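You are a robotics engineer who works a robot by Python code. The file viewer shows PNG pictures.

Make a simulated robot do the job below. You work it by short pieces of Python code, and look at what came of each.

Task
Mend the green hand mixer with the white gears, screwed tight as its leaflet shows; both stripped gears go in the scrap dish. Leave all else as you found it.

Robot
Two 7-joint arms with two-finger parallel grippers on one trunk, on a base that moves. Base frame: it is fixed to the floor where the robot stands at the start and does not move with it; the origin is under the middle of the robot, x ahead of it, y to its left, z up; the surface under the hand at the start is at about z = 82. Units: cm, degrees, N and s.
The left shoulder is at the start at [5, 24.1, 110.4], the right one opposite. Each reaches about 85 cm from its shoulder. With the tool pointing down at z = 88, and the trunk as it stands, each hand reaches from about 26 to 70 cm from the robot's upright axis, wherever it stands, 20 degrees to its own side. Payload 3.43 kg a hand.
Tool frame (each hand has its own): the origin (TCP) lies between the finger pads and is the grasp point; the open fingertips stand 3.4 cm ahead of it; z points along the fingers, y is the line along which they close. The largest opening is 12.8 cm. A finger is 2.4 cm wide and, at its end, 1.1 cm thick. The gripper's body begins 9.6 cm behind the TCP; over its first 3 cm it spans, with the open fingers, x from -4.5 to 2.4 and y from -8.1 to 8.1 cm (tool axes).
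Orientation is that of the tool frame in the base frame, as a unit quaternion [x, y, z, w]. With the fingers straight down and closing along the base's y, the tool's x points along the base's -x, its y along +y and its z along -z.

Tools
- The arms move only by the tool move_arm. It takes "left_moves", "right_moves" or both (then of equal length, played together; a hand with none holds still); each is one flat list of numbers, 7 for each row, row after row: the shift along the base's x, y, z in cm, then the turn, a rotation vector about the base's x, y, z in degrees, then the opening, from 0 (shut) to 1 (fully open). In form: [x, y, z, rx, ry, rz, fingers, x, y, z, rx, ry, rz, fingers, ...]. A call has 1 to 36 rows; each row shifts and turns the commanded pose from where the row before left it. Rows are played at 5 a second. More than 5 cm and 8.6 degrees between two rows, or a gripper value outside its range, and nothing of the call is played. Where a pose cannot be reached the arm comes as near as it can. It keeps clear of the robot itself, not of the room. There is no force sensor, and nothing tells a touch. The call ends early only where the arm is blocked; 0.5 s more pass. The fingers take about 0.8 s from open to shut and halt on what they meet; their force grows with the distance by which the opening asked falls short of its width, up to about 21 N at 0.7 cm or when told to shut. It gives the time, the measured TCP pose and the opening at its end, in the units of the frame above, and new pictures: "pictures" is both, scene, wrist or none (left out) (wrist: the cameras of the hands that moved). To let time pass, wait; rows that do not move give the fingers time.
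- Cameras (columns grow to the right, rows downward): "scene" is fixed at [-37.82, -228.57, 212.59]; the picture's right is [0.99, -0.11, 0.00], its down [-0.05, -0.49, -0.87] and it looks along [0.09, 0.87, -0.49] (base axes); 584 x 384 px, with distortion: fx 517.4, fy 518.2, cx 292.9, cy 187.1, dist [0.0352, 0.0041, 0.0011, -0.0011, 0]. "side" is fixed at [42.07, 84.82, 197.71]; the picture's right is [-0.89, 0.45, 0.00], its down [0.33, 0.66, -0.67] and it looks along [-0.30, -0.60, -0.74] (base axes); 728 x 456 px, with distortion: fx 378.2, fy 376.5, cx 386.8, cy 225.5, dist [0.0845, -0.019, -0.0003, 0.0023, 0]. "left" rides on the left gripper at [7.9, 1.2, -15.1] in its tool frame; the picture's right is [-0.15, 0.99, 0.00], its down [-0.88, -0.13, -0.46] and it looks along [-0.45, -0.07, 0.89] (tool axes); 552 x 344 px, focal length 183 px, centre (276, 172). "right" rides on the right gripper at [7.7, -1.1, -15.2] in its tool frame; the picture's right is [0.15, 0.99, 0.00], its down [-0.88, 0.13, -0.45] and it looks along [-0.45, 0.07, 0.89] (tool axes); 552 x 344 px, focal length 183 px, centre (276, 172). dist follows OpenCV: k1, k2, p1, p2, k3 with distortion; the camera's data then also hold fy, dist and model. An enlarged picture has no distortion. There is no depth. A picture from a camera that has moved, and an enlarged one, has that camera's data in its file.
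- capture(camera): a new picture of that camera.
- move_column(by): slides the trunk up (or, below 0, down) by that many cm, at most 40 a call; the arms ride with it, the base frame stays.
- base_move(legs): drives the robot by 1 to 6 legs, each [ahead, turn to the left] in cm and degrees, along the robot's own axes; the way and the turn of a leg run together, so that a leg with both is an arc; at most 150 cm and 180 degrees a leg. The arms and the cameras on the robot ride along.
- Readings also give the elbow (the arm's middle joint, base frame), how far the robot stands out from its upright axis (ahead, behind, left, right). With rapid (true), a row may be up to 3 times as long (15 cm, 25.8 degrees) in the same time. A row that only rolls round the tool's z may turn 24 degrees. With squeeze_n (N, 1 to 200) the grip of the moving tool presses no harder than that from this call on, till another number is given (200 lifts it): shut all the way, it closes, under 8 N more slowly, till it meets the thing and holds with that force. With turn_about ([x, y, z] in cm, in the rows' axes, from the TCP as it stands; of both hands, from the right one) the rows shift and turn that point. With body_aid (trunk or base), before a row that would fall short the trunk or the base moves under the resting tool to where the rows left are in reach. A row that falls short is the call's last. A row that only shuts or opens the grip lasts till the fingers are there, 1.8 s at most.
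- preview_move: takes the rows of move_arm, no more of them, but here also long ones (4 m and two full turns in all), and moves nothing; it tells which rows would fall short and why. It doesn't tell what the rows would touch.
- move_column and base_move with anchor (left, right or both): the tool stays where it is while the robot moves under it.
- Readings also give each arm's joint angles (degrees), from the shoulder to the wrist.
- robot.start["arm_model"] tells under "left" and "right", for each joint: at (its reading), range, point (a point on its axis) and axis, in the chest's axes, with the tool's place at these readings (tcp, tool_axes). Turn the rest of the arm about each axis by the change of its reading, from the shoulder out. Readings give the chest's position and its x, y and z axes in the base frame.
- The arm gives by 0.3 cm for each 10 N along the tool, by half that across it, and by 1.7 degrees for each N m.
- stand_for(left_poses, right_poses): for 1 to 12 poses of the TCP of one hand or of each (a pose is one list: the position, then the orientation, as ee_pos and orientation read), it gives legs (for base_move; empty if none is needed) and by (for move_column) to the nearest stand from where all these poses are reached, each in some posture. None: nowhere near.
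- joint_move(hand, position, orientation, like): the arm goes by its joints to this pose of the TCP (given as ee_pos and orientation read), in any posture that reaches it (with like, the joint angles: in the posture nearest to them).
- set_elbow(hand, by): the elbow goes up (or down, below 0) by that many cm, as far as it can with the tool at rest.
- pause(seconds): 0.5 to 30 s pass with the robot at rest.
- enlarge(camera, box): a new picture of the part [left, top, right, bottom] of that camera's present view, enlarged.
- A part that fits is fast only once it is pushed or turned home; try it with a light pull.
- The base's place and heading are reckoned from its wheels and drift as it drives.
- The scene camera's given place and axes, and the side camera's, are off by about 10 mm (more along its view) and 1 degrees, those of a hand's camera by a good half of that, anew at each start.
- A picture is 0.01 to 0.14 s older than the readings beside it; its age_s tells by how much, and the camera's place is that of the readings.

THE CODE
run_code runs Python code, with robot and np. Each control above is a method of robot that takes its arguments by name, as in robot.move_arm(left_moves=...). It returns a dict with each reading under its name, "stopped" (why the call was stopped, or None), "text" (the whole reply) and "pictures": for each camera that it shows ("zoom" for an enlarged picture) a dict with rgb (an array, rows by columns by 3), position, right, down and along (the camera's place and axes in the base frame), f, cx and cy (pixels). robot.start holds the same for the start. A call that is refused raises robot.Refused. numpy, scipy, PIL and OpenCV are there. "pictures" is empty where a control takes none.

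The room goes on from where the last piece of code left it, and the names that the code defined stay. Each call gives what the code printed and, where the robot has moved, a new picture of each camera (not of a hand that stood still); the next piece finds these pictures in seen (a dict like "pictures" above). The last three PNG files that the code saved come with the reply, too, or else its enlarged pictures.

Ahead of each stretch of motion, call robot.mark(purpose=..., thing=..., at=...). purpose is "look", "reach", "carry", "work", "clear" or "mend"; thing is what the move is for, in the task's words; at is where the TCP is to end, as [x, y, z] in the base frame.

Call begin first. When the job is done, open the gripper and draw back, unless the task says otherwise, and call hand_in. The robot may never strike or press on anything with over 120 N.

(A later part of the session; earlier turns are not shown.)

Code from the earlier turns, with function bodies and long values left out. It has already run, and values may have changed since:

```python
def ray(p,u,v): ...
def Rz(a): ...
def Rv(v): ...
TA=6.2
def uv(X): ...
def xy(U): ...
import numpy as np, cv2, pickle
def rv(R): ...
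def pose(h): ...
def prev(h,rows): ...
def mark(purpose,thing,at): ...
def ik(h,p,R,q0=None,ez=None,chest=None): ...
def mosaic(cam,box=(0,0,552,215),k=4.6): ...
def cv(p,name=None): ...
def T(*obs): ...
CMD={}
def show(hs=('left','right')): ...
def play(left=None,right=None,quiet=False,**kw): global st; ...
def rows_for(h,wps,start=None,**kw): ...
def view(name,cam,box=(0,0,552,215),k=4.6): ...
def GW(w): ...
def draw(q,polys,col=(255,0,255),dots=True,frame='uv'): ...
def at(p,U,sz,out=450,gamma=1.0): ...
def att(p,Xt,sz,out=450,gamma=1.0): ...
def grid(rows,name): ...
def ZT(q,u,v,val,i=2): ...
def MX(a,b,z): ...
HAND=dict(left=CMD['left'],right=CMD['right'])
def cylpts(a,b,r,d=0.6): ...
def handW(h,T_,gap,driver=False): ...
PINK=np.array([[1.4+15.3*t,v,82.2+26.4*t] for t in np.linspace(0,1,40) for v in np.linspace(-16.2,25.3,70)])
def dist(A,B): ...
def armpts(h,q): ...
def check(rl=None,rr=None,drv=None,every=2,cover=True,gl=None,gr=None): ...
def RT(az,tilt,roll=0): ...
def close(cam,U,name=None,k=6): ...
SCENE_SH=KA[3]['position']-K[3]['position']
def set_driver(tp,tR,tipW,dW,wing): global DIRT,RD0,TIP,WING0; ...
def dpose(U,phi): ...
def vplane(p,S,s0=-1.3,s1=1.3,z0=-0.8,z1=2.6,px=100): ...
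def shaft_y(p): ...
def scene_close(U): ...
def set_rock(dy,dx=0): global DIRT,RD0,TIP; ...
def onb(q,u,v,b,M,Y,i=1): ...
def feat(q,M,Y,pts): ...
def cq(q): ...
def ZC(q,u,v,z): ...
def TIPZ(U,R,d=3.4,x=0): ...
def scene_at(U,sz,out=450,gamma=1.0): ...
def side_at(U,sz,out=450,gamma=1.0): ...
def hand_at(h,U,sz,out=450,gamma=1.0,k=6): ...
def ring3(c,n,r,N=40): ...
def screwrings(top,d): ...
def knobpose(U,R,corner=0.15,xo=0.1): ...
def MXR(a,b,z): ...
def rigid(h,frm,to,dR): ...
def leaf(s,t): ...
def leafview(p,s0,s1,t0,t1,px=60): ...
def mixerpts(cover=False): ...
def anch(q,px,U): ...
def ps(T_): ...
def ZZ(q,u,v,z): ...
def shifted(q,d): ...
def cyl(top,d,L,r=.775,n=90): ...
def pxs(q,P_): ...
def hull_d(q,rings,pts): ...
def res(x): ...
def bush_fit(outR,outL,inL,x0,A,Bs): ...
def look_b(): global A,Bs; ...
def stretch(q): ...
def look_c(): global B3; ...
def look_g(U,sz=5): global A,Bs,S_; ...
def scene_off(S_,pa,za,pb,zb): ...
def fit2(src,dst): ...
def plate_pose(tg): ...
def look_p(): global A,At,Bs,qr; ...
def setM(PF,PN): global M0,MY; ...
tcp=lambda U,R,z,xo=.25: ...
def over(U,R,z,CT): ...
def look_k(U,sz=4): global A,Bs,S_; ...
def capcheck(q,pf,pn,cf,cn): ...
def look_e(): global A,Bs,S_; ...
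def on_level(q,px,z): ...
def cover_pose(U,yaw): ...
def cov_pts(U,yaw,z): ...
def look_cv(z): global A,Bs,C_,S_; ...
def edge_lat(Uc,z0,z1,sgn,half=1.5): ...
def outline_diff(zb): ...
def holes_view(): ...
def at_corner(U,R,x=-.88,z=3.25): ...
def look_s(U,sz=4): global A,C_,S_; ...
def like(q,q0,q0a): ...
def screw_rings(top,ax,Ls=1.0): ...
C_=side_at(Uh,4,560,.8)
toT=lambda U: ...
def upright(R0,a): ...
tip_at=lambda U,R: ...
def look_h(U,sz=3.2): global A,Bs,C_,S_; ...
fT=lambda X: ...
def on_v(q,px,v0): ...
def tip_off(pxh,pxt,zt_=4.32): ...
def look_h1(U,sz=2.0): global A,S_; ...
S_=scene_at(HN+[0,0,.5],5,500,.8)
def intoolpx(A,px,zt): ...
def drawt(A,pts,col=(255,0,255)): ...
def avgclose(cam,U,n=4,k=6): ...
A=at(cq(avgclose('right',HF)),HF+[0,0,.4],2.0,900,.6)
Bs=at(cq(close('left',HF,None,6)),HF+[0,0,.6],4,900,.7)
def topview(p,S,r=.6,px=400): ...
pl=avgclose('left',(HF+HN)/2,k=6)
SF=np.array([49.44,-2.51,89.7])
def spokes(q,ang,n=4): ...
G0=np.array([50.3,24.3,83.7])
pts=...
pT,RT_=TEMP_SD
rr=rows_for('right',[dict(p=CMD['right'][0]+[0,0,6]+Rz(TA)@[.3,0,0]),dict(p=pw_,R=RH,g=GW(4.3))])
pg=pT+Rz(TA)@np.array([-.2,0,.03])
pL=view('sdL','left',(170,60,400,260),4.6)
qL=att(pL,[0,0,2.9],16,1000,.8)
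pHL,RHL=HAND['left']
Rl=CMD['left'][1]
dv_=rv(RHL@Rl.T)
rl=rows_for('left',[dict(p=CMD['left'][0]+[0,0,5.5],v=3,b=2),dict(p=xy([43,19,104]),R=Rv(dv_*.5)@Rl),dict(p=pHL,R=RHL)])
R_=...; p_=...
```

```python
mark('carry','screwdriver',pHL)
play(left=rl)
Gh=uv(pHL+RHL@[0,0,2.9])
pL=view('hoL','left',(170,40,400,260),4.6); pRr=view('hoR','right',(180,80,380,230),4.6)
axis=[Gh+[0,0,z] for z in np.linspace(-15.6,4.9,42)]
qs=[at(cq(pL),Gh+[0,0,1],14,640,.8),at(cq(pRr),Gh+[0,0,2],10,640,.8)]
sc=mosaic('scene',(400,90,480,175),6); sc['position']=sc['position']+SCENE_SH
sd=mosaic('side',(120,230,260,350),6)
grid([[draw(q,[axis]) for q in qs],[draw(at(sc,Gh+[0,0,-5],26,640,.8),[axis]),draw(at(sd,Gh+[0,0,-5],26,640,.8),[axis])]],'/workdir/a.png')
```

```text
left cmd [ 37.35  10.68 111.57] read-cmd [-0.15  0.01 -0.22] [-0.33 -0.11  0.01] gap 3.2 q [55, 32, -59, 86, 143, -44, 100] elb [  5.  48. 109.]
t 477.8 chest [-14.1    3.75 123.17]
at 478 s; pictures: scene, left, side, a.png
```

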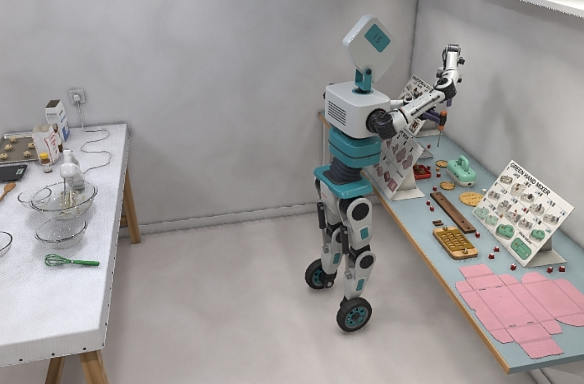

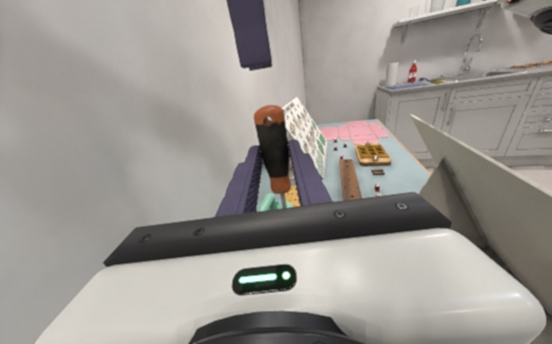

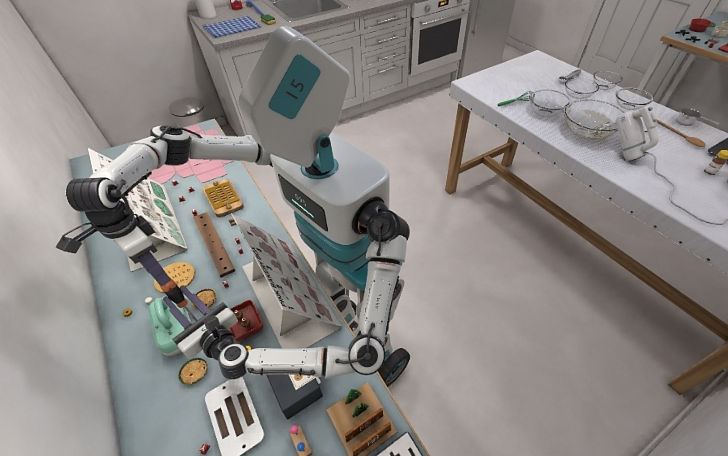

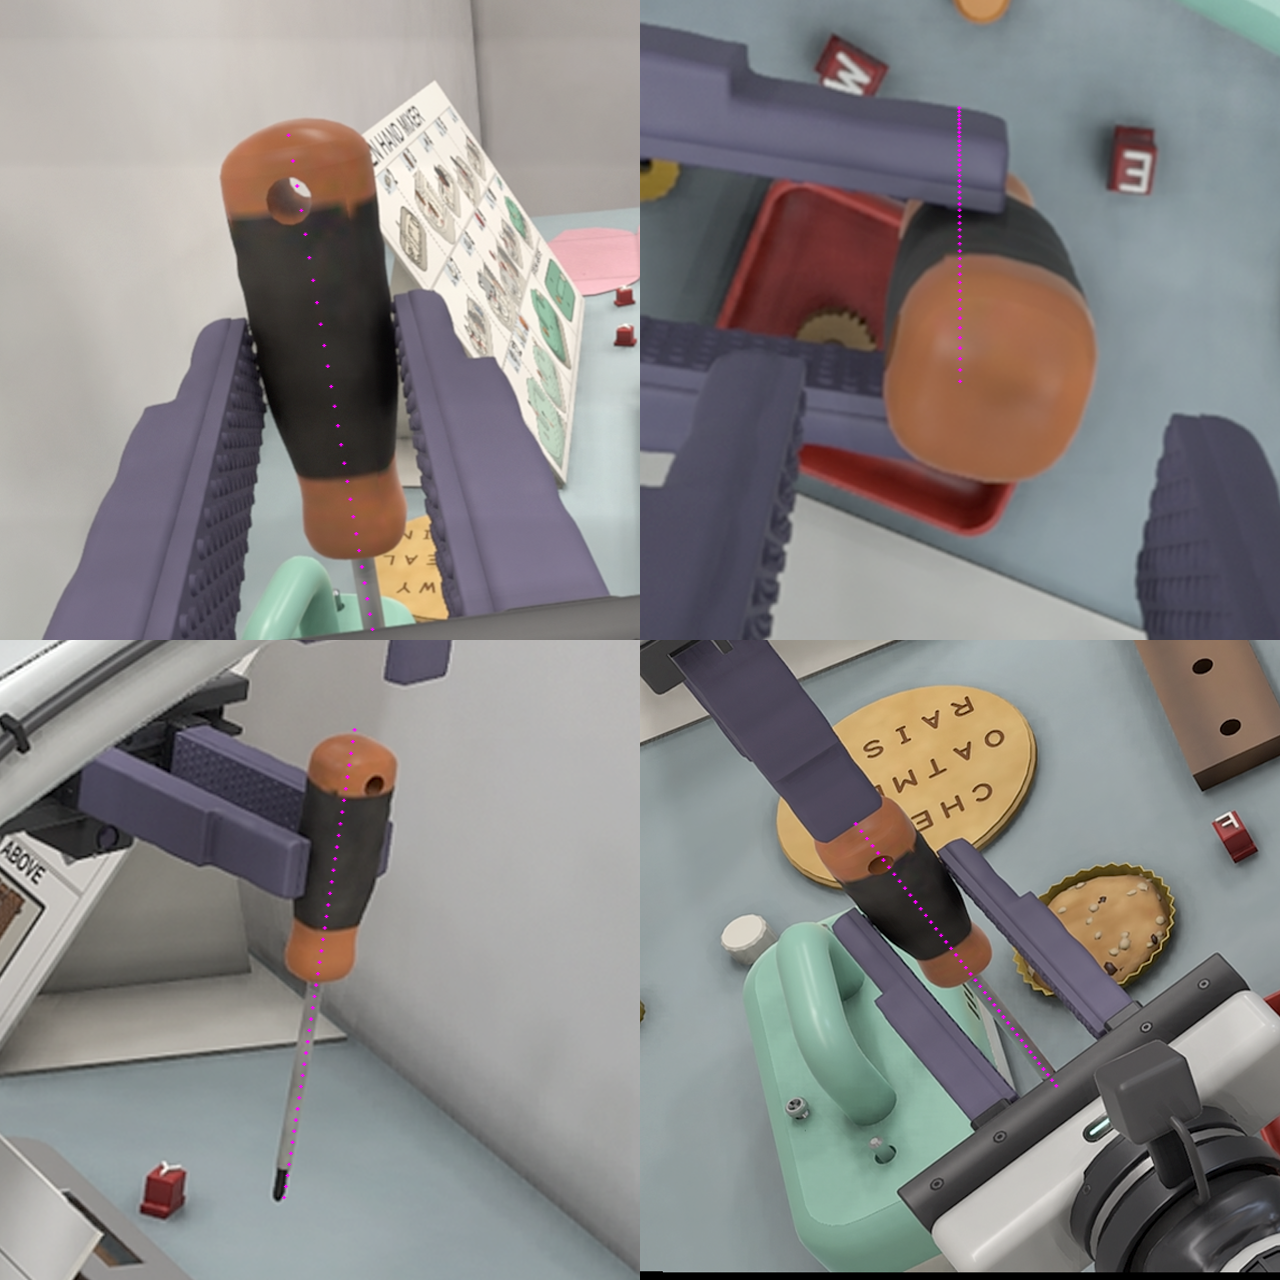

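```python
qR=qs[1]
dzr=0
for z in (115.2,115.5,115.8): print(z,ZZ(qR,351,372,z).round(2))
X,e=T((at(pL,Gh+[0,0,1],14,640,.8),297,160),(at(pRr,Gh+[0,0,2],10,640,.8),351,372)); print(X,e)
print('Gh',Gh,'right',uv(CMD['right'][0]),uv(pose('right')[0]))
pS=at(sc,Gh+[0,0,-5],26,640,.8)
print('tip scene',ZZ(cv(pS),279,1199-640,95.9), 'scene pos',uv(cv(pS)['position']))
```

```text
115.2 [ 38.02   7.34 115.2 ]
115.5 [ 38.11   7.39 115.5 ]
115.8 [ 38.2    7.43 115.8 ]
[ 38.2    7.44 115.87] [0.044, 0.044]
Gh [ 38.1    7.88 111.57] right [ 38.15   7.68 123.37] [ 38.23   7.78 123.34]
tip scene [37.9   7.92 95.9 ] scene pos [ -91.42 -220.53  211.97]
at 478 s; pictures: none, as the robot has not moved
```

```python
pgR=xy([38.13,7.5,114.6])
mark('reach','screwdriver',pgR)
rr=rows_for('right',[dict(p=pgR+[0,0,5],v=3),dict(p=pgR,v=1.6)])
play(right=np.vstack([rr,np.r_[np.zeros(6),0]]),squeeze_n=200)
pL=view('hoL','left',(170,40,400,260),4.6); pRr=view('hoR','right',(180,80,380,230),4.6)
qs=[at(cq(pL),Gh+[0,0,1],14,640,.8),at(cq(pRr),Gh+[0,0,0],12,640,.8)]
sc=mosaic('scene',(400,90,480,175),6); sc['position']=sc['position']+SCENE_SH
grid([[draw(q,[axis]) for q in qs]+[draw(at(sc,Gh+[0,0,-5],26,640,.8),[axis])]],'/workdir/a.png')
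```

```text
right cmd [ 38.13   7.5  114.6 ] read-cmd [0.11 0.04 0.02] [0.04 0.21 0.08] gap 2.98 q [110, 16, -94, 70, -72, 98, 52] elb [ 25. -19. 134.]
t 480.5 chest [-14.1    3.74 123.17]
at 481 s; pictures: scene, right, left, side, a.png
```

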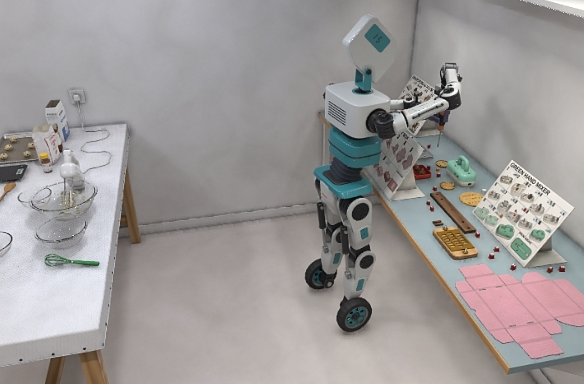

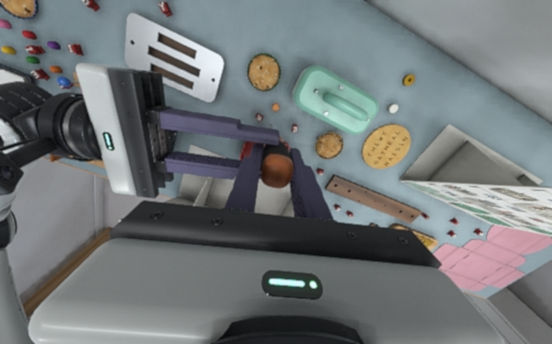

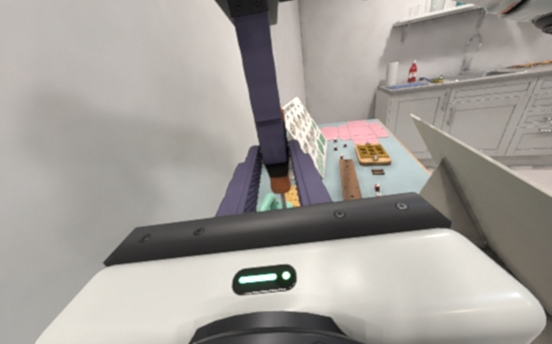

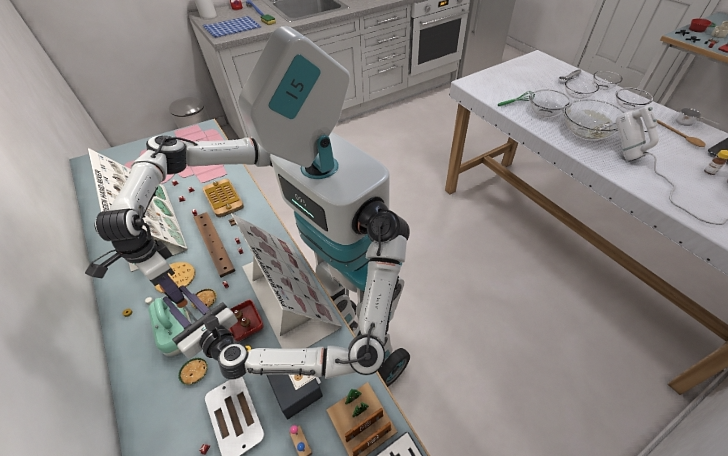

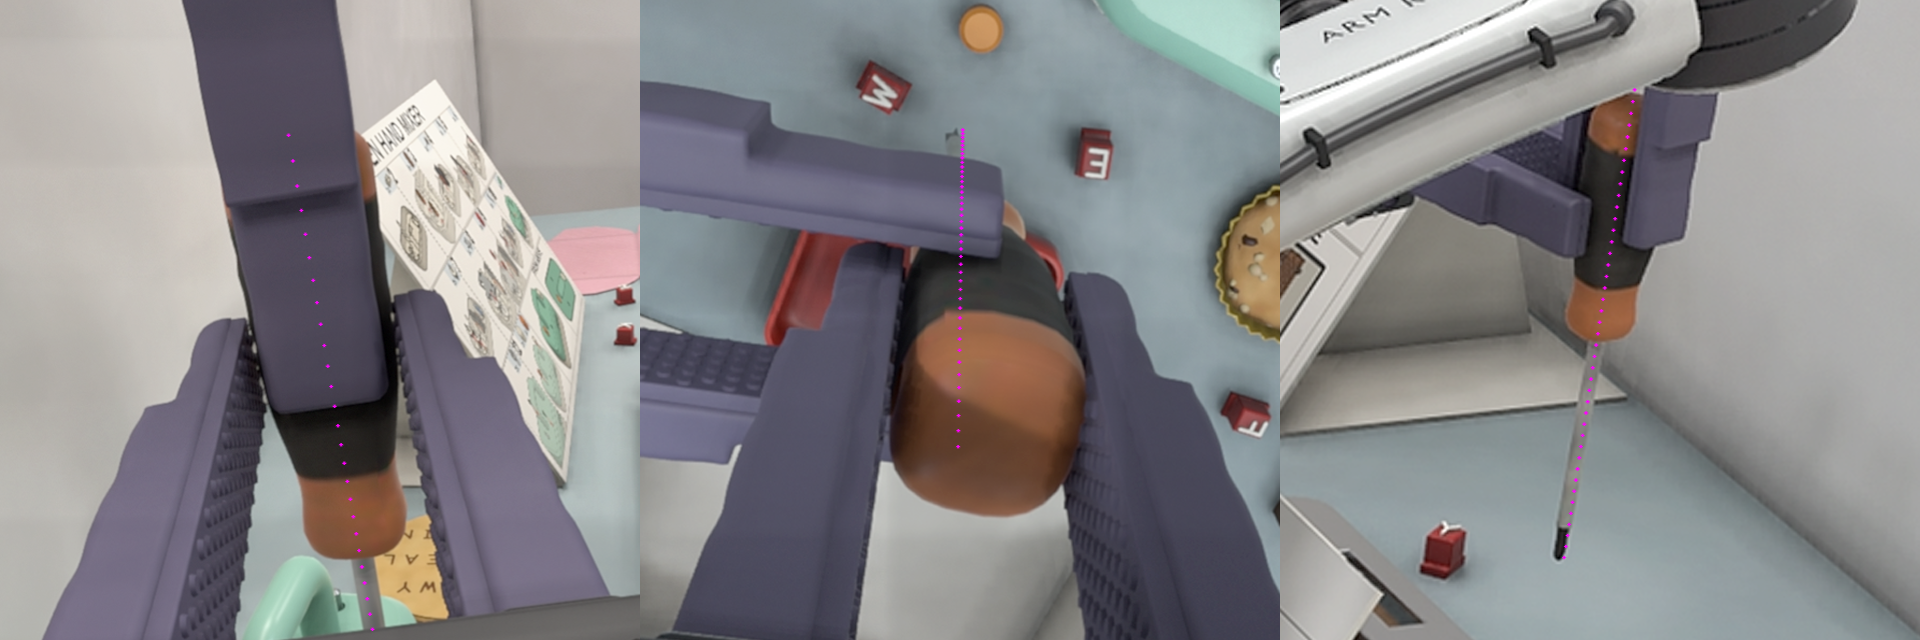

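```python
SN=np.array([43.65,-2.39,89.7])
HOVER_R=CMD['right']; HOVER_L=CMD['left']
# rough tip in the right tool frame
pRr=view('hoR','right',(220,80,340,170),6)
qt=att(pRr,[0,-.5,18.7],3,600,.7)
tvn=topview(pl,SN); tvn2=topview(pl,SN-[0,0,.15]); tvf=topview(pl,SF); tvf2=topview(pl,SF-[0,0,.15])
grid([[spokes(stretch(tvn),-8),spokes(stretch(tvn2),-8),spokes(stretch(tvf),20),spokes(stretch(tvf2),20)],[stretch(qt)]],'/workdir/a.png')
```

```text
at 481 s; pictures: a.png
```

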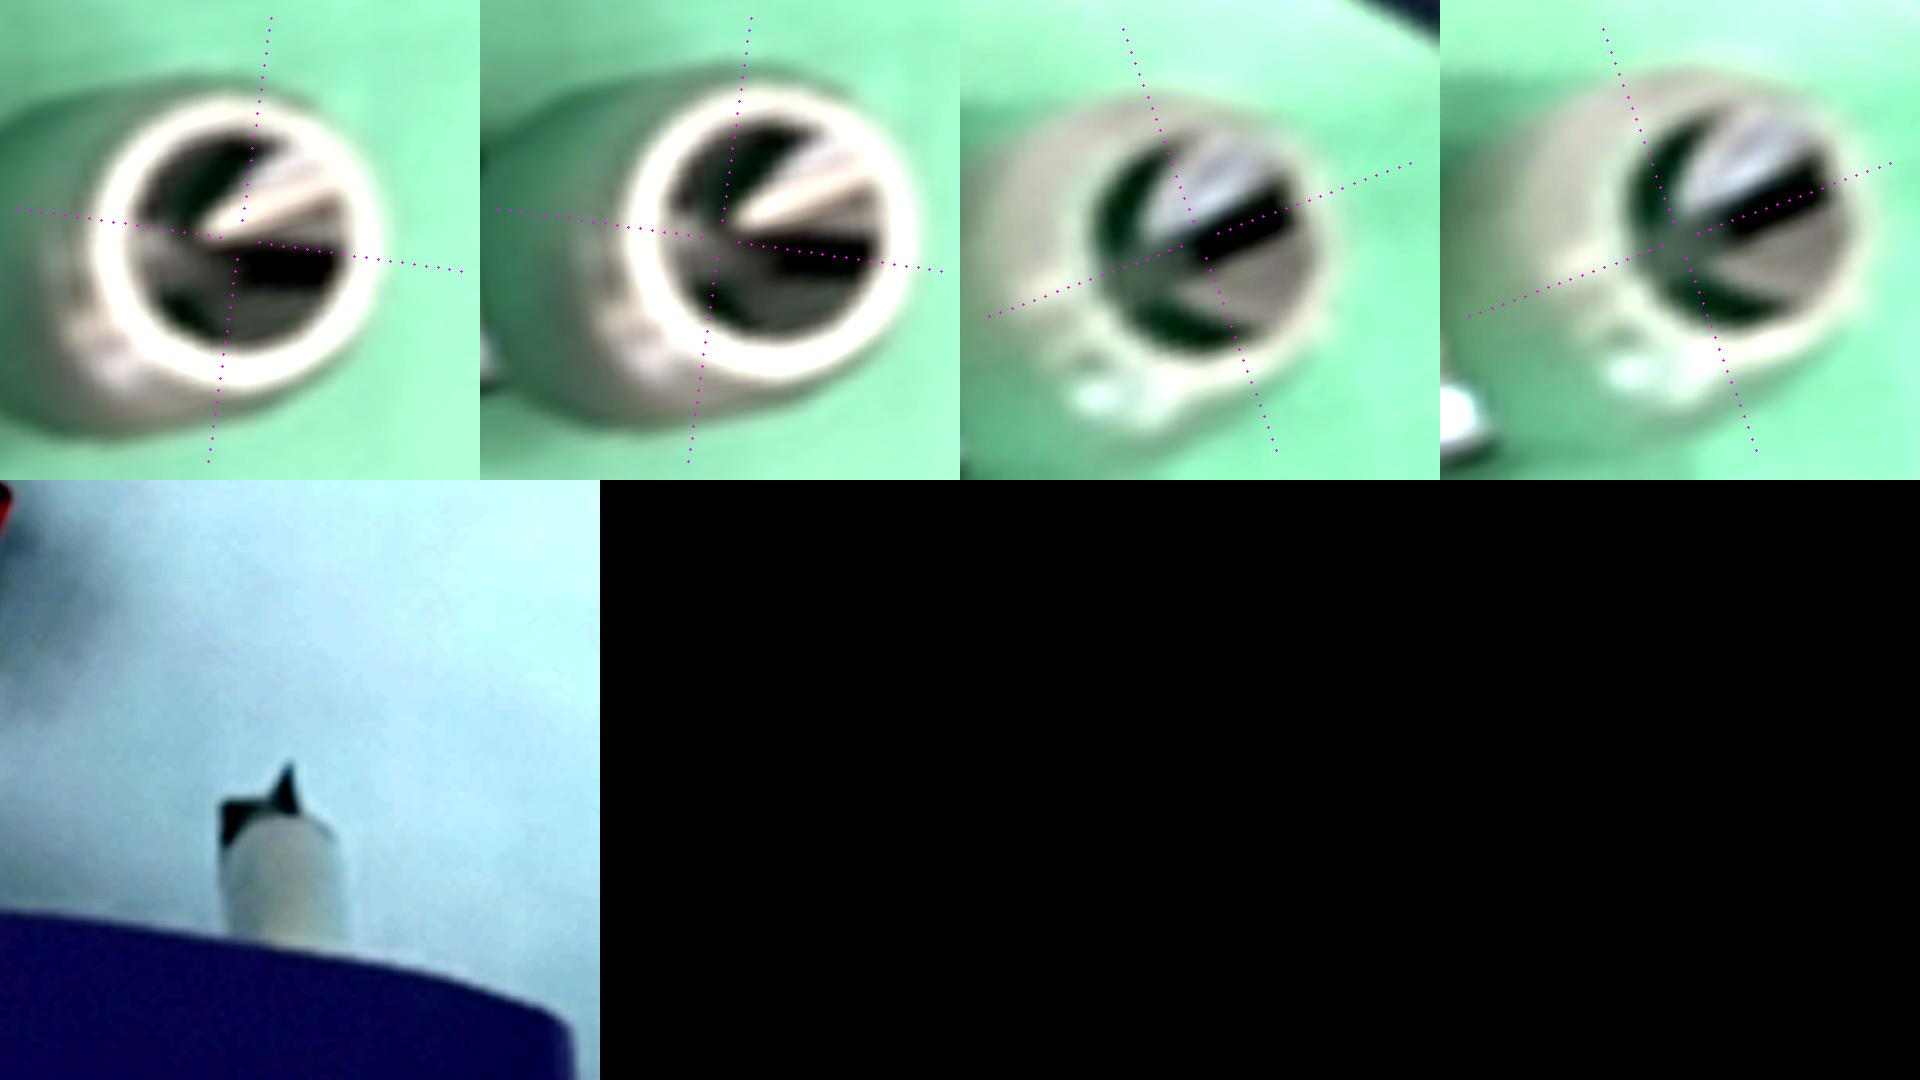

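```python
t0=ZT(qt,272,338,18.7); print(t0)
tp,tR=CMD['right']; piv=np.array([0,0,.5]); dT=(t0-piv)/np.linalg.norm(t0-piv)
set_driver(tp,tR,tp+tR@t0,tR@dT,10.0)
for phi in (170,260,200,-10,-100):
    p_,R_=dpose(SN+[0,0,1.5],phi); q_,e,el,d_=ik('right',p_,R_,None); print(phi,np.round(q_),e)
RP=RT(110,50); PP=MX(1.6,5.8,88.85); p_press=xy(PP)-RP@np.array([-1.15,0,3.55]); print(uv(p_press))
```

```text
[-0.21 -0.61 18.7 ]
170 [ 102.   30.  -90.   73.  -81.   97. -119.] 0.0
260 [ 111.   26. -108.   70.  -68.   91.  148.] 0.0
200 [ 120.   12. -147.   49.  -27.   85.  172.] 3.95
-10 [107.  28. -99.  73. -77.  95.  61.] 0.0
-100 [ 111.   26. -108.   70.  -68.   91.  148.] 0.0
[47.51  5.09 92.01]
at 481 s; pictures: none, as the robot has not moved
```

```python
PHI=170.0
pLh,RLh=CMD['left']
gO=GW(4.8)
back=pLh-6.5*RLh[:,2]
dvL=rv(RP@RLh.T)
rl=rows_for('left',[dict(p=back,v=3,b=2,g=gO),dict(p=xy([41,17.5,105]),R=Rv(dvL*.55)@RLh,v=2.0,w=4.5),dict(p=p_press+[0,0,4]-2*RP[:,2],R=RP,g=0,v=2.0,w=4.5),dict(p=p_press+[0,0,2.0],v=1.5)])
rl=np.vstack([np.r_[np.zeros(6),gO],np.r_[np.zeros(6),gO],rl])
pe,Re=dpose(SN+[0,0,1.6],PHI); pm,Rm=dpose([41.3,2.2,94.3],10+80)
rr=rows_for('right',[dict(p=pm,R=Rm,w=8.3),dict(p=pe,R=Re,w=8.3)])
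rr=np.vstack([np.zeros((5,7)),rr])
print(len(rl),len(rr)); q=check(rl,rr,drv='right',every=2,gr=3.0,gl=0); prev('left',rl); prev('right',rr)
```

```text
20 27
0 L [ 37.  11. 112.] R [ 38.   8. 115.] L-R 0.6 leaflets 10.0 15.9 mixer 18.9 8.3 q7 101 53
2 L [ 37.  12. 112.] R [ 38.   8. 115.] L-R 0.8 leaflets 10.5 15.9 mixer 19.6 8.3 q7 100 53
4 L [ 36.  17. 111.] R [ 38.   8. 115.] L-R 3.2 leaflets 10.0 15.9 mixer 22.4 8.3 q7 99 53
6 L [ 38.  17. 109.] R [ 38.   7. 114.] L-R 4.0 leaflets 11.7 15.8 mixer 20.6 7.9 q7 104 45
8 L [ 40.  17. 106.] R [ 39.   6. 114.] L-R 5.8 leaflets 13.6 15.6 mixer 17.8 7.1 q7 109 28
10 L [ 42.  16. 104.] R [ 40.   5. 114.] L-R 5.9 leaflets 13.9 15.5 mixer 14.7 6.6 q7 114 11
12 L [ 44.  13. 102.] R [ 40.   4. 113.] L-R 5.7 leaflets 12.0 15.3 mixer 11.4 6.1 q7 118 -6
14 L [ 45.  10. 100.] R [ 41.   3. 113.] L-R 4.8 leaflets 10.0 15.2 mixer 8.2 5.2 q7 122 -23
16 L [47.  7. 98.] R [ 42.   2. 113.] L-R 4.6 leaflets 7.8 15.0 mixer 4.6 4.2 q7 124 -40
18 L [47.  6. 95.] R [ 42.   1. 112.] L-R 4.3 leaflets 5.0 14.8 mixer 2.2 3.4 q7 121 -58
20 L [48.  5. 94.] R [ 42.  -0. 112.] L-R 4.4 leaflets 4.1 14.6 mixer 1.8 2.8 q7 120 -75
22 L [48.  5. 94.] R [ 43.  -1. 111.] L-R 4.7 leaflets 4.1 14.5 mixer 1.8 2.2 q7 120 -93
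24 L [48.  5. 94.] R [ 43.  -2. 110.] L-R 4.8 leaflets 4.1 14.3 mixer 1.8 1.8 q7 120 -110
26 L [48.  5. 94.] R [ 44.  -2. 110.] L-R 5.0 leaflets 4.1 14.2 mixer 1.8 1.6 q7 120 -119
every row is in reach
every row is in reach
at 481 s; pictures: scene, side
```

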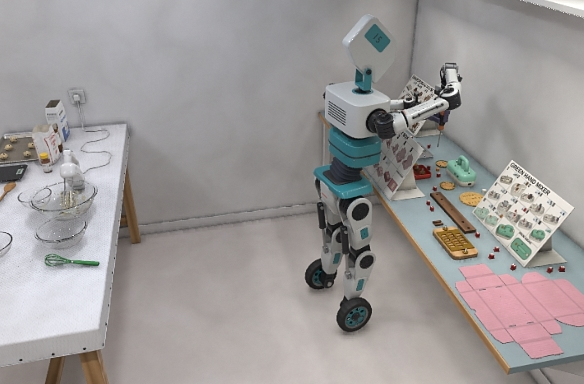

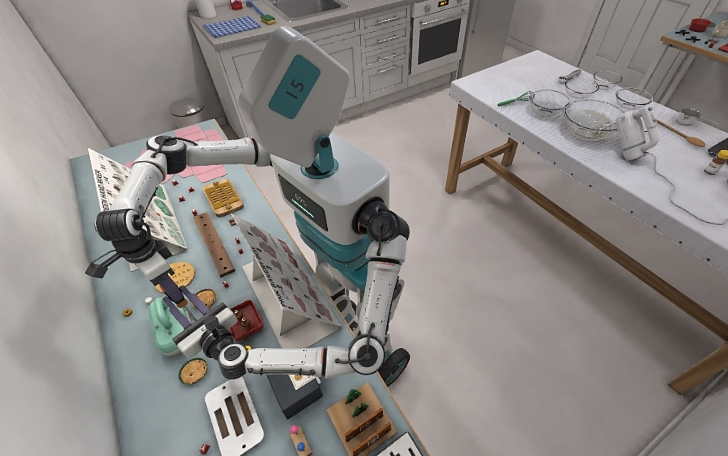

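```python
mark('clear','screwdriver',back)
rl=rows_for('left',[dict(p=back,v=3,g=gO)])
play(left=np.vstack([np.r_[np.zeros(6),gO],rl]))
st=robot.set_elbow(hand='left',by=9); show()
pRr=view('hoR','right',(220,80,340,170),6)
qt=att(pRr,[0,-.5,18.7],3,600,.7)
sc=scene_close(uv(CMD['right'][0]+CMD['right'][1]@t0)); U_=uv(CMD['right'][0]+CMD['right'][1]@t0); qsc=at(sc,U_+[0,0,1],4,600,.8)
grid([[stretch(qt),draw(qsc,[[U_]])]],'/workdir/a.png')
```

```text
left cmd [ 35.66  16.96 111.57] read-cmd [0.1  0.04 0.03] [-0.22 -0.1   0.03] gap 4.81 q [51, 38, -52, 87, 143, -52, 100] elb [  2.  50. 108.]
t 482.3 chest [-14.11   3.75 123.17] 
left cmd [ 35.66  16.96 111.57] read-cmd [0.13 0.02 0.05] [-0.33 -0.11 -0.08] gap 4.81 q [63, 44, -72, 87, 163, -47, 87] elb [  3.  52. 113.]
right cmd [ 38.13   7.5  114.6 ] read-cmd [ 0.16  0.02 -0.01] [0.05 0.09 0.19] gap 2.94 q [110, 16, -94, 70, -72, 98, 52] elb [ 25. -19. 134.]
t 483.3 chest [-14.21   3.73 123.16]
at 483 s; pictures: scene, left, side, a.png
```

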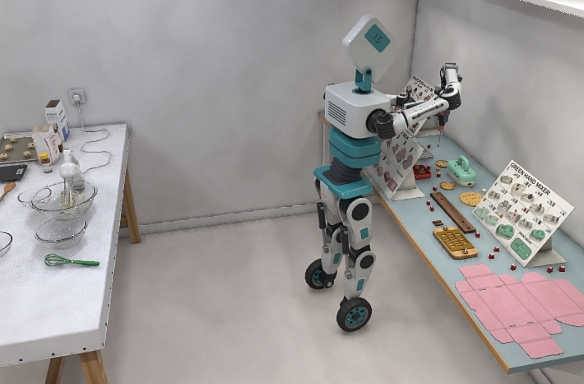

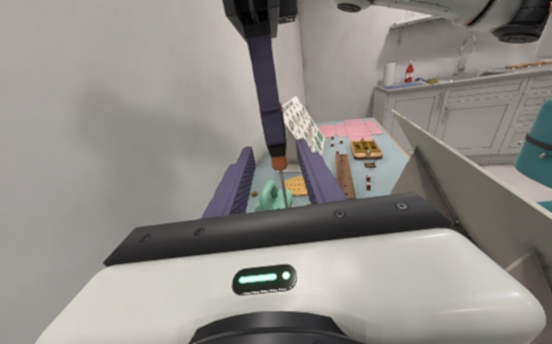

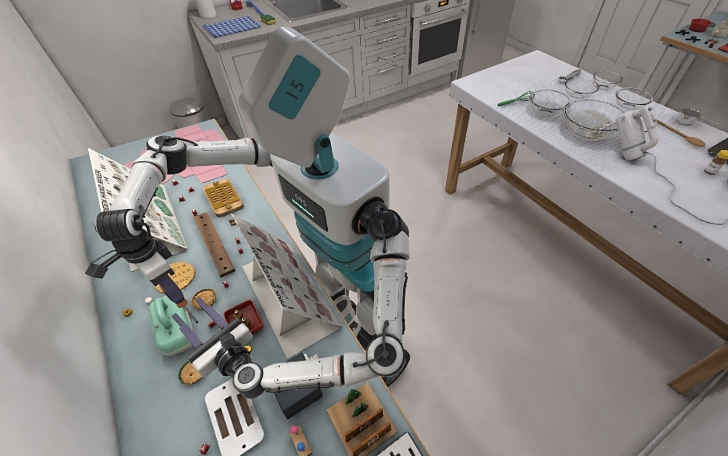

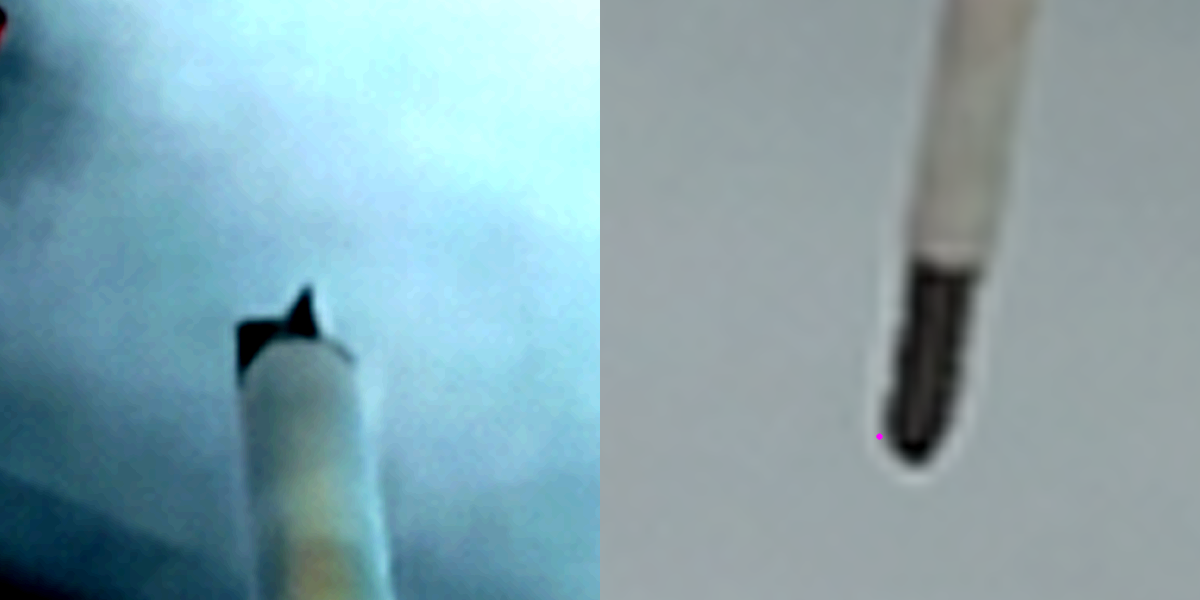

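```python
t0=ZT(qt,291,338,18.85); print(t0)
tp,tR=CMD['right']; dT=(t0-piv)/np.linalg.norm(t0-piv); set_driver(tp,tR,tp+tR@t0,tR@dT,10.0)
RP=RT(108,47); p_press=xy(PP)-RP@np.array([-1.15,0,3.55]); dvL=rv(RP@RLh.T)
rl=rows_for('left',[dict(p=xy([41,17.5,105.5]),R=Rv(dvL*.55)@RLh,v=2.0,w=4.5),dict(p=p_press+[0,0,4]-2*RP[:,2],R=RP,g=0,v=2.0,w=4.5),dict(p=p_press+[0,0,2.0],v=1.5)])
pe,Re=dpose(SN+[0,0,1.6],PHI); pm,Rm=dpose([41.3,2.2,94.3],10+80)
rr=rows_for('right',[dict(p=pm,R=Rm,w=8.3),dict(p=pe,R=Re,w=8.3)])
print(len(rl),len(rr)); q=check(rl,rr,drv='right',every=3,gr=3.0,gl=0); prev('left',rl); prev('right',rr)
q_,e,el,d_=ik('left',p_press,RP,q['left']); print(np.round(q_),el, dist(PINK,armpts('left',q_)))
```

```text
[-0.23 -0.51 18.85]
16 22
0 L [ 36.  17. 111.] R [ 38.   7. 115.] L-R 3.8 leaflets 10.3 15.9 mixer 22.4 8.2 q7 89 50
3 L [ 39.  17. 108.] R [ 39.   6. 114.] L-R 5.3 leaflets 13.1 15.7 mixer 19.2 7.2 q7 99 28
6 L [ 42.  16. 104.] R [ 40.   4. 114.] L-R 6.0 leaflets 15.1 15.4 mixer 14.9 6.4 q7 106 2
9 L [ 44.  11. 101.] R [ 41.   3. 113.] L-R 5.3 leaflets 12.5 15.2 mixer 9.9 5.3 q7 112 -24
12 L [47.  7. 98.] R [ 42.   1. 113.] L-R 4.7 leaflets 9.0 14.9 mixer 4.5 3.9 q7 117 -50
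15 L [48.  5. 94.] R [ 42.  -0. 112.] L-R 3.8 leaflets 4.7 14.6 mixer 1.8 2.8 q7 113 -76
18 L [48.  5. 94.] R [ 43.  -1. 111.] L-R 4.8 leaflets 4.7 14.4 mixer 1.8 2.0 q7 113 -102
21 L [48.  5. 94.] R [ 44.  -2. 110.] L-R 5.0 leaflets 4.7 14.2 mixer 1.8 1.7 q7 113 -119
every row is in reach
every row is in reach
[  78.   -1. -102.   37.  138.  -47.  110.] [ 15.61  32.45 116.52] 3.4
at 483 s; pictures: scene, side
```

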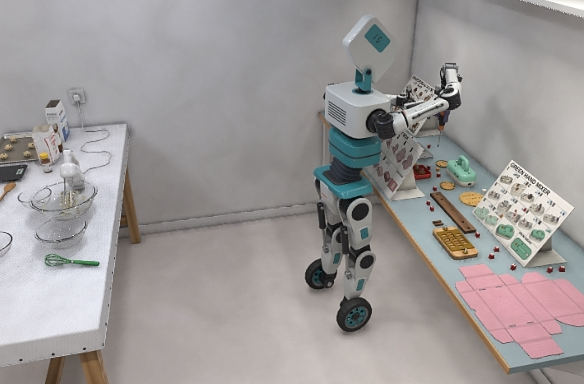

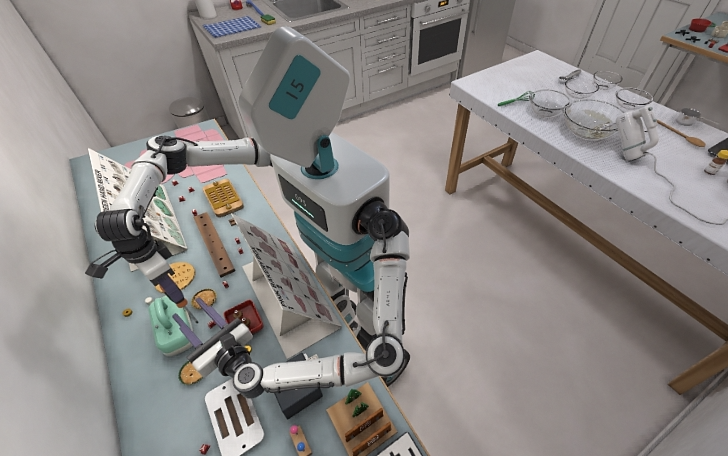

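```python
def endq(h,rows):
    p_,R_=CMD[h]; q_=None
    for r in rows:
        p_=p_+r[:3]; R_=Rv(r[3:6])@R_; q_,e,el,d_=ik(h,p_,R_,q_)
    return q_,el
for az,ti,a_ in [(108,47,1.6),(118,47,1.6),(118,42,1.6),(125,45,1.6),(108,47,-1.8),(100,45,-1.8),(112,42,-1.8)]:
    R_=RT(az,ti); pp=xy(MX(a_,5.9,88.85))-R_@np.array([-1.15,0,3.55]); dvL=rv(R_@RLh.T)
    r_=rows_for('left',[dict(p=xy([41,17.5,105.5]),R=Rv(dvL*.55)@RLh),dict(p=pp+[0,0,4]-2*R_[:,2],R=R_),dict(p=pp)])
    q_,el=endq('left',r_); cam=uv(pp+R_@[7.9,1.2,-15.1])
    HL=handW('left',(pp,R_),0); HR=np.vstack([handW('right',dpose(S,ph),3,True) for S in (SN,SF) for ph in range(0,360,30)])
    print(az,ti,a_,np.round(q_),el.round(0),'leaflet',dist(PINK,armpts('left',q_)),'cam',cam.round(1),'L-R',dist(HL,HR),'rod',dist(HL,cylpts(MX(0.1,4.3,88.9),MX(.1,4.3,90.15),.3,.1)))
```

```text
108 47 1.6 [  78.   -1. -102.   37.  138.  -47.  110.] [ 16.  33. 117.] leaflet 3.5 cam [ 44.7  10.1 108.2] L-R 3.6 rod 0.6
118 47 1.6 [  83.    4. -111.   53.  136.  -30.  128.] [ 16.  35. 119.] leaflet 6.4 cam [ 43.6   9.4 108.2] L-R 3.4 rod 0.7
118 42 1.6 [  86.    1. -114.   50.  134.  -34.  133.] [ 16.  33. 120.] leaflet 6.8 cam [ 44.4   7.8 108.8] L-R 3.2 rod 0.7
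125 45 1.6 [  90.    2. -122.   60.  137.  -21.  142.] [ 16.  34. 122.] leaflet 7.5 cam [ 43.3   8.2 108.4] L-R 3.3 rod 0.8
108 47 -1.8 [  81.    7. -106.   56.  135.  -38.  118.] [ 15.  37. 118.] leaflet 6.6 cam [ 41.3  10.1 108.2] L-R 3.2 rod 0.5
100 45 -1.8 [  79.    2. -101.   43.  136.  -51.  108.] [ 15.  34. 117.] leaflet 4.9 cam [ 42.4   9.9 108.4] L-R 3.2 rod 0.4
112 42 -1.8 [  86.    5. -112.   59.  132.  -35.  130.] [ 16.  36. 120.] leaflet 7.3 cam [ 41.5   8.3 108.8] L-R 3.1 rod 0.4
at 483 s; pictures: none, as the robot has not moved
```

```python
RP=RT(118,47); PP=MX(1.85,5.8,88.85); p_press=xy(PP)-RP@np.array([-1.15,0,3.55]); dvL=rv(RP@RLh.T)
rl=rows_for('left',[dict(p=xy([41,17.5,105.5]),R=Rv(dvL*.55)@RLh,v=1.7,w=4.2),dict(p=p_press+[0,0,4]-2*RP[:,2],R=RP,g=0,v=1.7,w=4.2),dict(p=p_press+[0,0,2.0],v=1.3)])
print(len(rl),len(rr)); q=check(rl,rr,drv='right',every=3,gr=3.0,gl=0)
mark('reach','near screw',dpose(SN,PHI)[0])
play(left=rl,right=rr)
def look_d(S,sz=3.2,zc=.6):
    global A,Bs,S_,C_
    A=at(cq(close('right',S,None,6)),S+[0,0,zc],sz,500,.8); Bs=at(cq(close('left',S+[0,0,.5],None,6)),S+[0,0,zc],sz,500,.8); S_=scene_at(S+[0,0,zc],sz+.8,500,.8); C_=side_at(S+[0,0,zc],sz+.8,500,.8)
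    grid([[A,Bs,S_,C_]],'/workdir/a.png')
look_d(SN,4,.8)
```

```text
19 22
0 L [ 36.  17. 111.] R [ 38.   7. 115.] L-R 3.8 leaflets 10.1 15.9 mixer 22.5 8.2 q7 89 50
3 L [ 39.  17. 108.] R [ 39.   6. 114.] L-R 4.8 leaflets 11.9 15.7 mixer 19.7 7.2 q7 99 28
6 L [ 41.  17. 105.] R [ 40.   4. 114.] L-R 6.8 leaflets 13.6 15.4 mixer 16.3 6.4 q7 110 2
9 L [ 43.  13. 103.] R [ 41.   3. 113.] L-R 6.1 leaflets 13.1 15.2 mixer 12.2 5.3 q7 118 -24
12 L [ 45.  10. 100.] R [ 42.   1. 113.] L-R 5.4 leaflets 11.5 14.9 mixer 8.1 3.9 q7 126 -50
15 L [47.  6. 97.] R [ 42.  -0. 112.] L-R 4.8 leaflets 9.9 14.6 mixer 3.7 2.8 q7 132 -76
18 L [48.  5. 94.] R [ 43.  -1. 111.] L-R 4.0 leaflets 7.6 14.4 mixer 2.0 2.0 q7 130 -102
21 L [48.  5. 94.] R [ 44.  -2. 110.] L-R 5.1 leaflets 7.6 14.2 mixer 2.0 1.7 q7 130 -119
left cmd [47.58  4.82 94.11] read-cmd [-0.13  0.   -0.01] [-0.09  0.14 -0.03] gap 0.0 q [80, 6, -99, 55, 119, -36, 136] elb [ 15.  36. 118.]
right cmd [ 43.65  -2.4  110.16] read-cmd [0.23 0.23 0.03] [-0.01 -0.16  0.25] gap 2.92 q [100, 29, -88, 72, -82, 99, -120] elb [ 26. -26. 128.]
t 488.2 chest [-14.19   3.8  123.26]
at 488 s; pictures: scene, right, left, side, a.png
```

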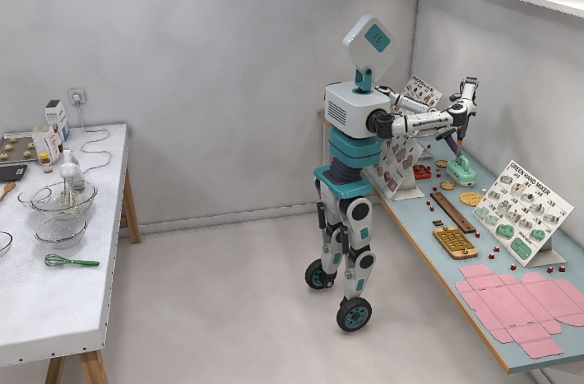

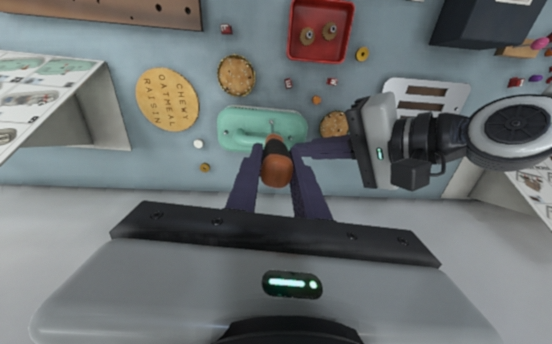

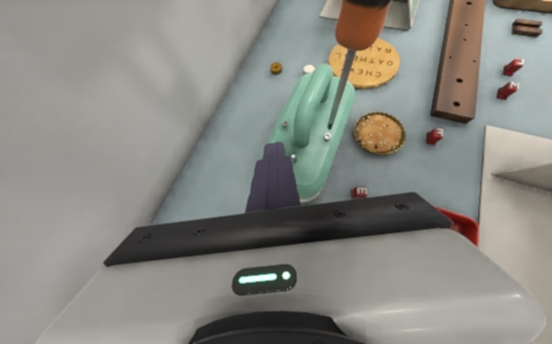

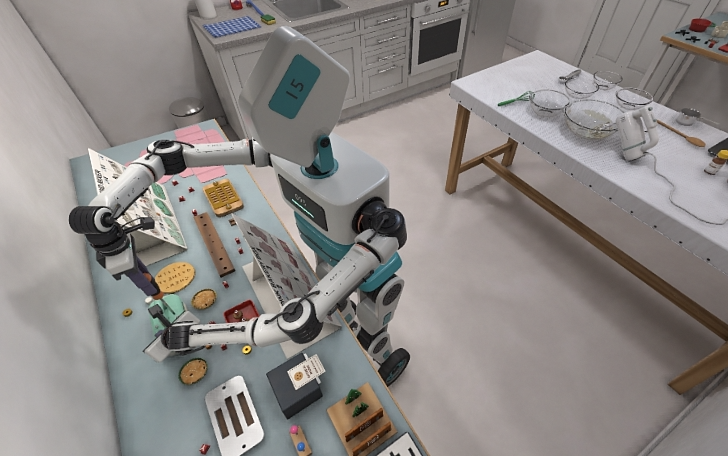

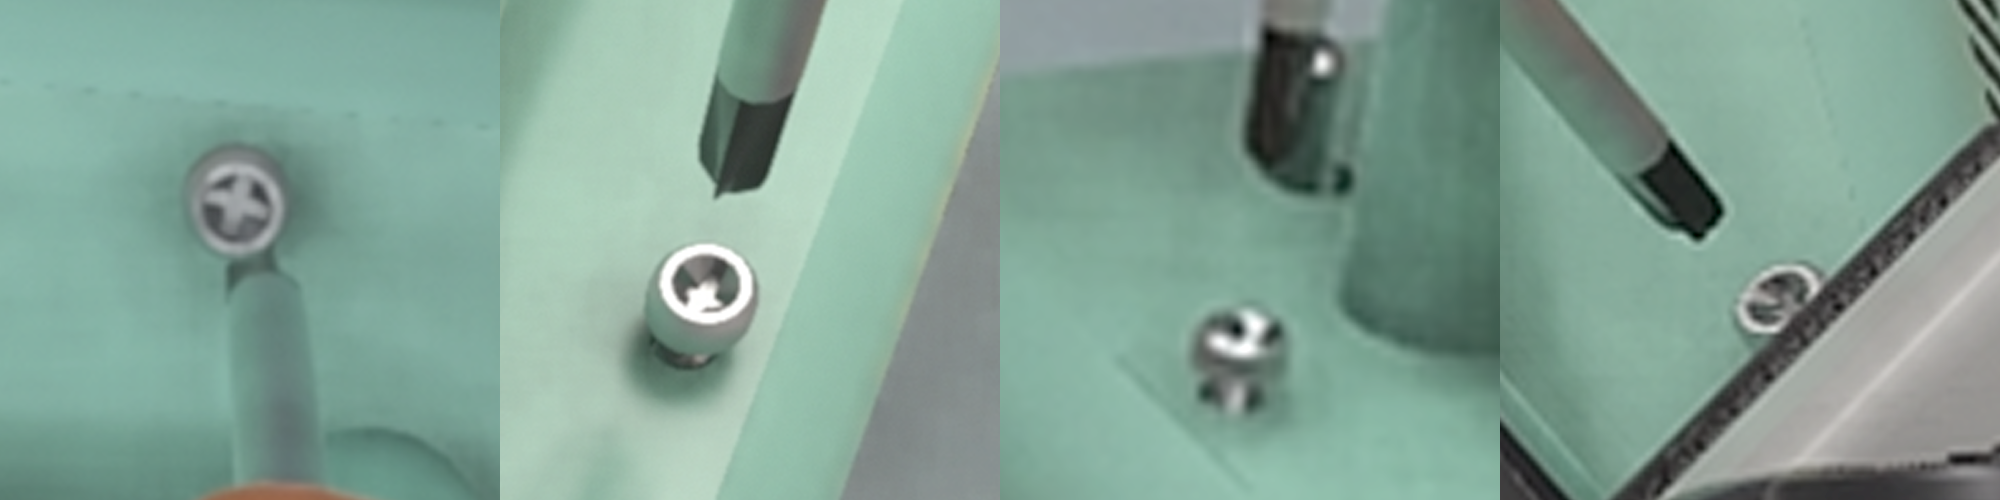

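```python
def tri_rel(S,obs,w=None):
    """obs: (picture, pixel of S, pixel of the point); each camera is shifted so that it sees S at its pixel"""
    Am=np.zeros((3,3)); b=np.zeros(3); L=[]
    for i,(q,ps,pt) in enumerate(obs):
        c=cv(q); o,d=ray(c,*ps); X=xy(S); o2=o+(X-(o+d*((X-o)@d)/(d@d))); _,d2=ray(c,*pt); d2=d2/np.linalg.norm(d2)
        M=(np.eye(3)-np.outer(d2,d2))*(1 if w is None else w[i]); Am+=M; b+=M@o2; L.append((o2,d2))
    X=np.linalg.solve(Am,b); return uv(X),[round(float(np.linalg.norm(np.cross(X-o,d))),3) for o,d in L]
obs=[(Bs,(207,284),(237,180)),(S_,(242,328),(297,188)),(C_,(282,300),(200,225))]
X,e=tri_rel(SN,obs,[1,.7,.5]); print('tip-screw',(X-SN).round(2),e)
obs2=obs+[(A,(238,207),(254,258))]
X2,e=tri_rel(SN,obs2,[1,.7,.5,1]); print('tip-screw',(X2-SN).round(2),e)
print('screw in right cmd frame',ZZ(A,238,207,89.7-.03),'left',ZZ(Bs,207,284,89.7))
pT_,RT_=CMD['right']; Sc=ZZ(A,238,207,89.67); print('tip in tool',RT_.T@(xy(Sc+X2-SN)-pT_), 'TIP',TIP)
pr=close('right',SN); print('shaft_y',shaft_y(pr))
grid([[spokes(stretch(topview(cq(pr),Sc-[0,0,.3])),-10),spokes(stretch(topview(cq(close('left',SN)),ZZ(Bs,207,284,89.7)-[0,0,.1])),-10),att(pr,TIP,3,480,.7)]],'/workdir/a.png')
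```

```text
tip-screw [ 0.12 -0.08  1.51] [0.11, 0.142, 0.036]
tip-screw [0.1  0.   1.54] [0.09, 0.194, 0.044, 0.105]
screw in right cmd frame [43.49 -2.48 89.67] left [43.9  -2.48 89.7 ]
tip in tool [-0.18 -0.61 18.94] TIP [-0.23 -0.51 18.85]
shaft_y (np.float64(0.09500000000000097), 0.73)
at 488 s; pictures: a.png
```

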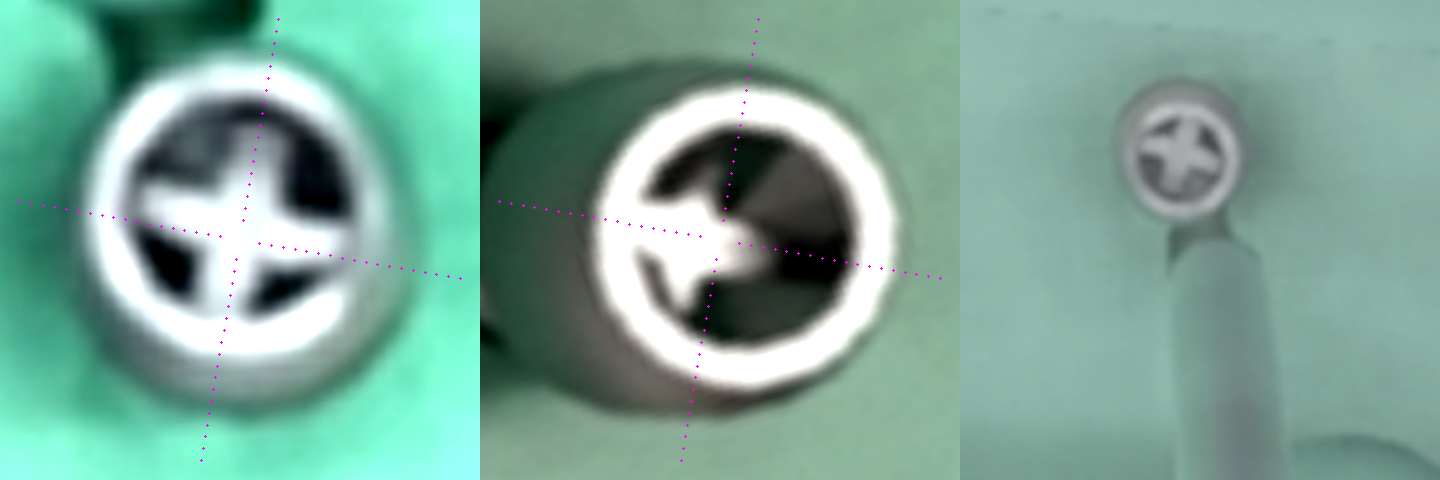

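```python
def anchored(q,ps,S):
    c=dict(cv(q)); o,d=ray(c,*ps); X=xy(S); c['position']=o+(X-(o+d*((X-o)@d)/(d@d))); c['cal']=True; c['name']=None; return c
def shift_of(q,ps,S): return anchored(q,ps,S)['position']-np.array(cv(q)['position'],float)
def with_shift(p,sh):
    c=dict(cv(p)); c['position']=np.array(c['position'],float)+sh; c['cal']=True; c['name']=None; return c
SH={'left':shift_of(Bs,(207,284),SN),'scene':shift_of(S_,(242,328),SN),'side':shift_of(C_,(282,300),SN)}
def vview(c,S,z1=3.2,px=200,z0=-1.0,w=1.0):
    im,ss,zs,n=vplane(c,S,-w,w,z0,z1,px); im=(255*(im/255.)**.7).astype(np.uint8).copy()
    for y in range(0,im.shape[0],10): cv2.circle(im,(int(w*px),y),1,(255,0,255),-1)
    for z in np.arange(np.ceil(z0*2)/2,z1,.5):
        y=int((z1-z)*px); cv2.line(im,(0,y),(14 if abs(z)>1e-6 else 60,y),(255,0,0),1)
    return {'rgb':im,'n':n}
def cams_now(S):
    return {'left':with_shift(cq(close('left',S+[0,0,1.0])),SH['left']),'scene':with_shift(scene_close(S),SH['scene']),'side':with_shift(close('side',S),SH['side'])}
CM=cams_now(SN); V=[vview(CM[k],SN) for k in CM]; print([v['n'].round(2) for v in V])
cr=with_shift(cq(pr),shift_of(A,(238,207),SN)); V.append(vview(cr,SN)); print(V[-1]['n'])
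grid([V],'/workdir/a.png')
```

```text
[array([-1.  , -0.03]), array([ 0.85, -0.53]), array([-0.97, -0.25])]
[ 0.14 -0.99]
at 488 s; pictures: a.png
```

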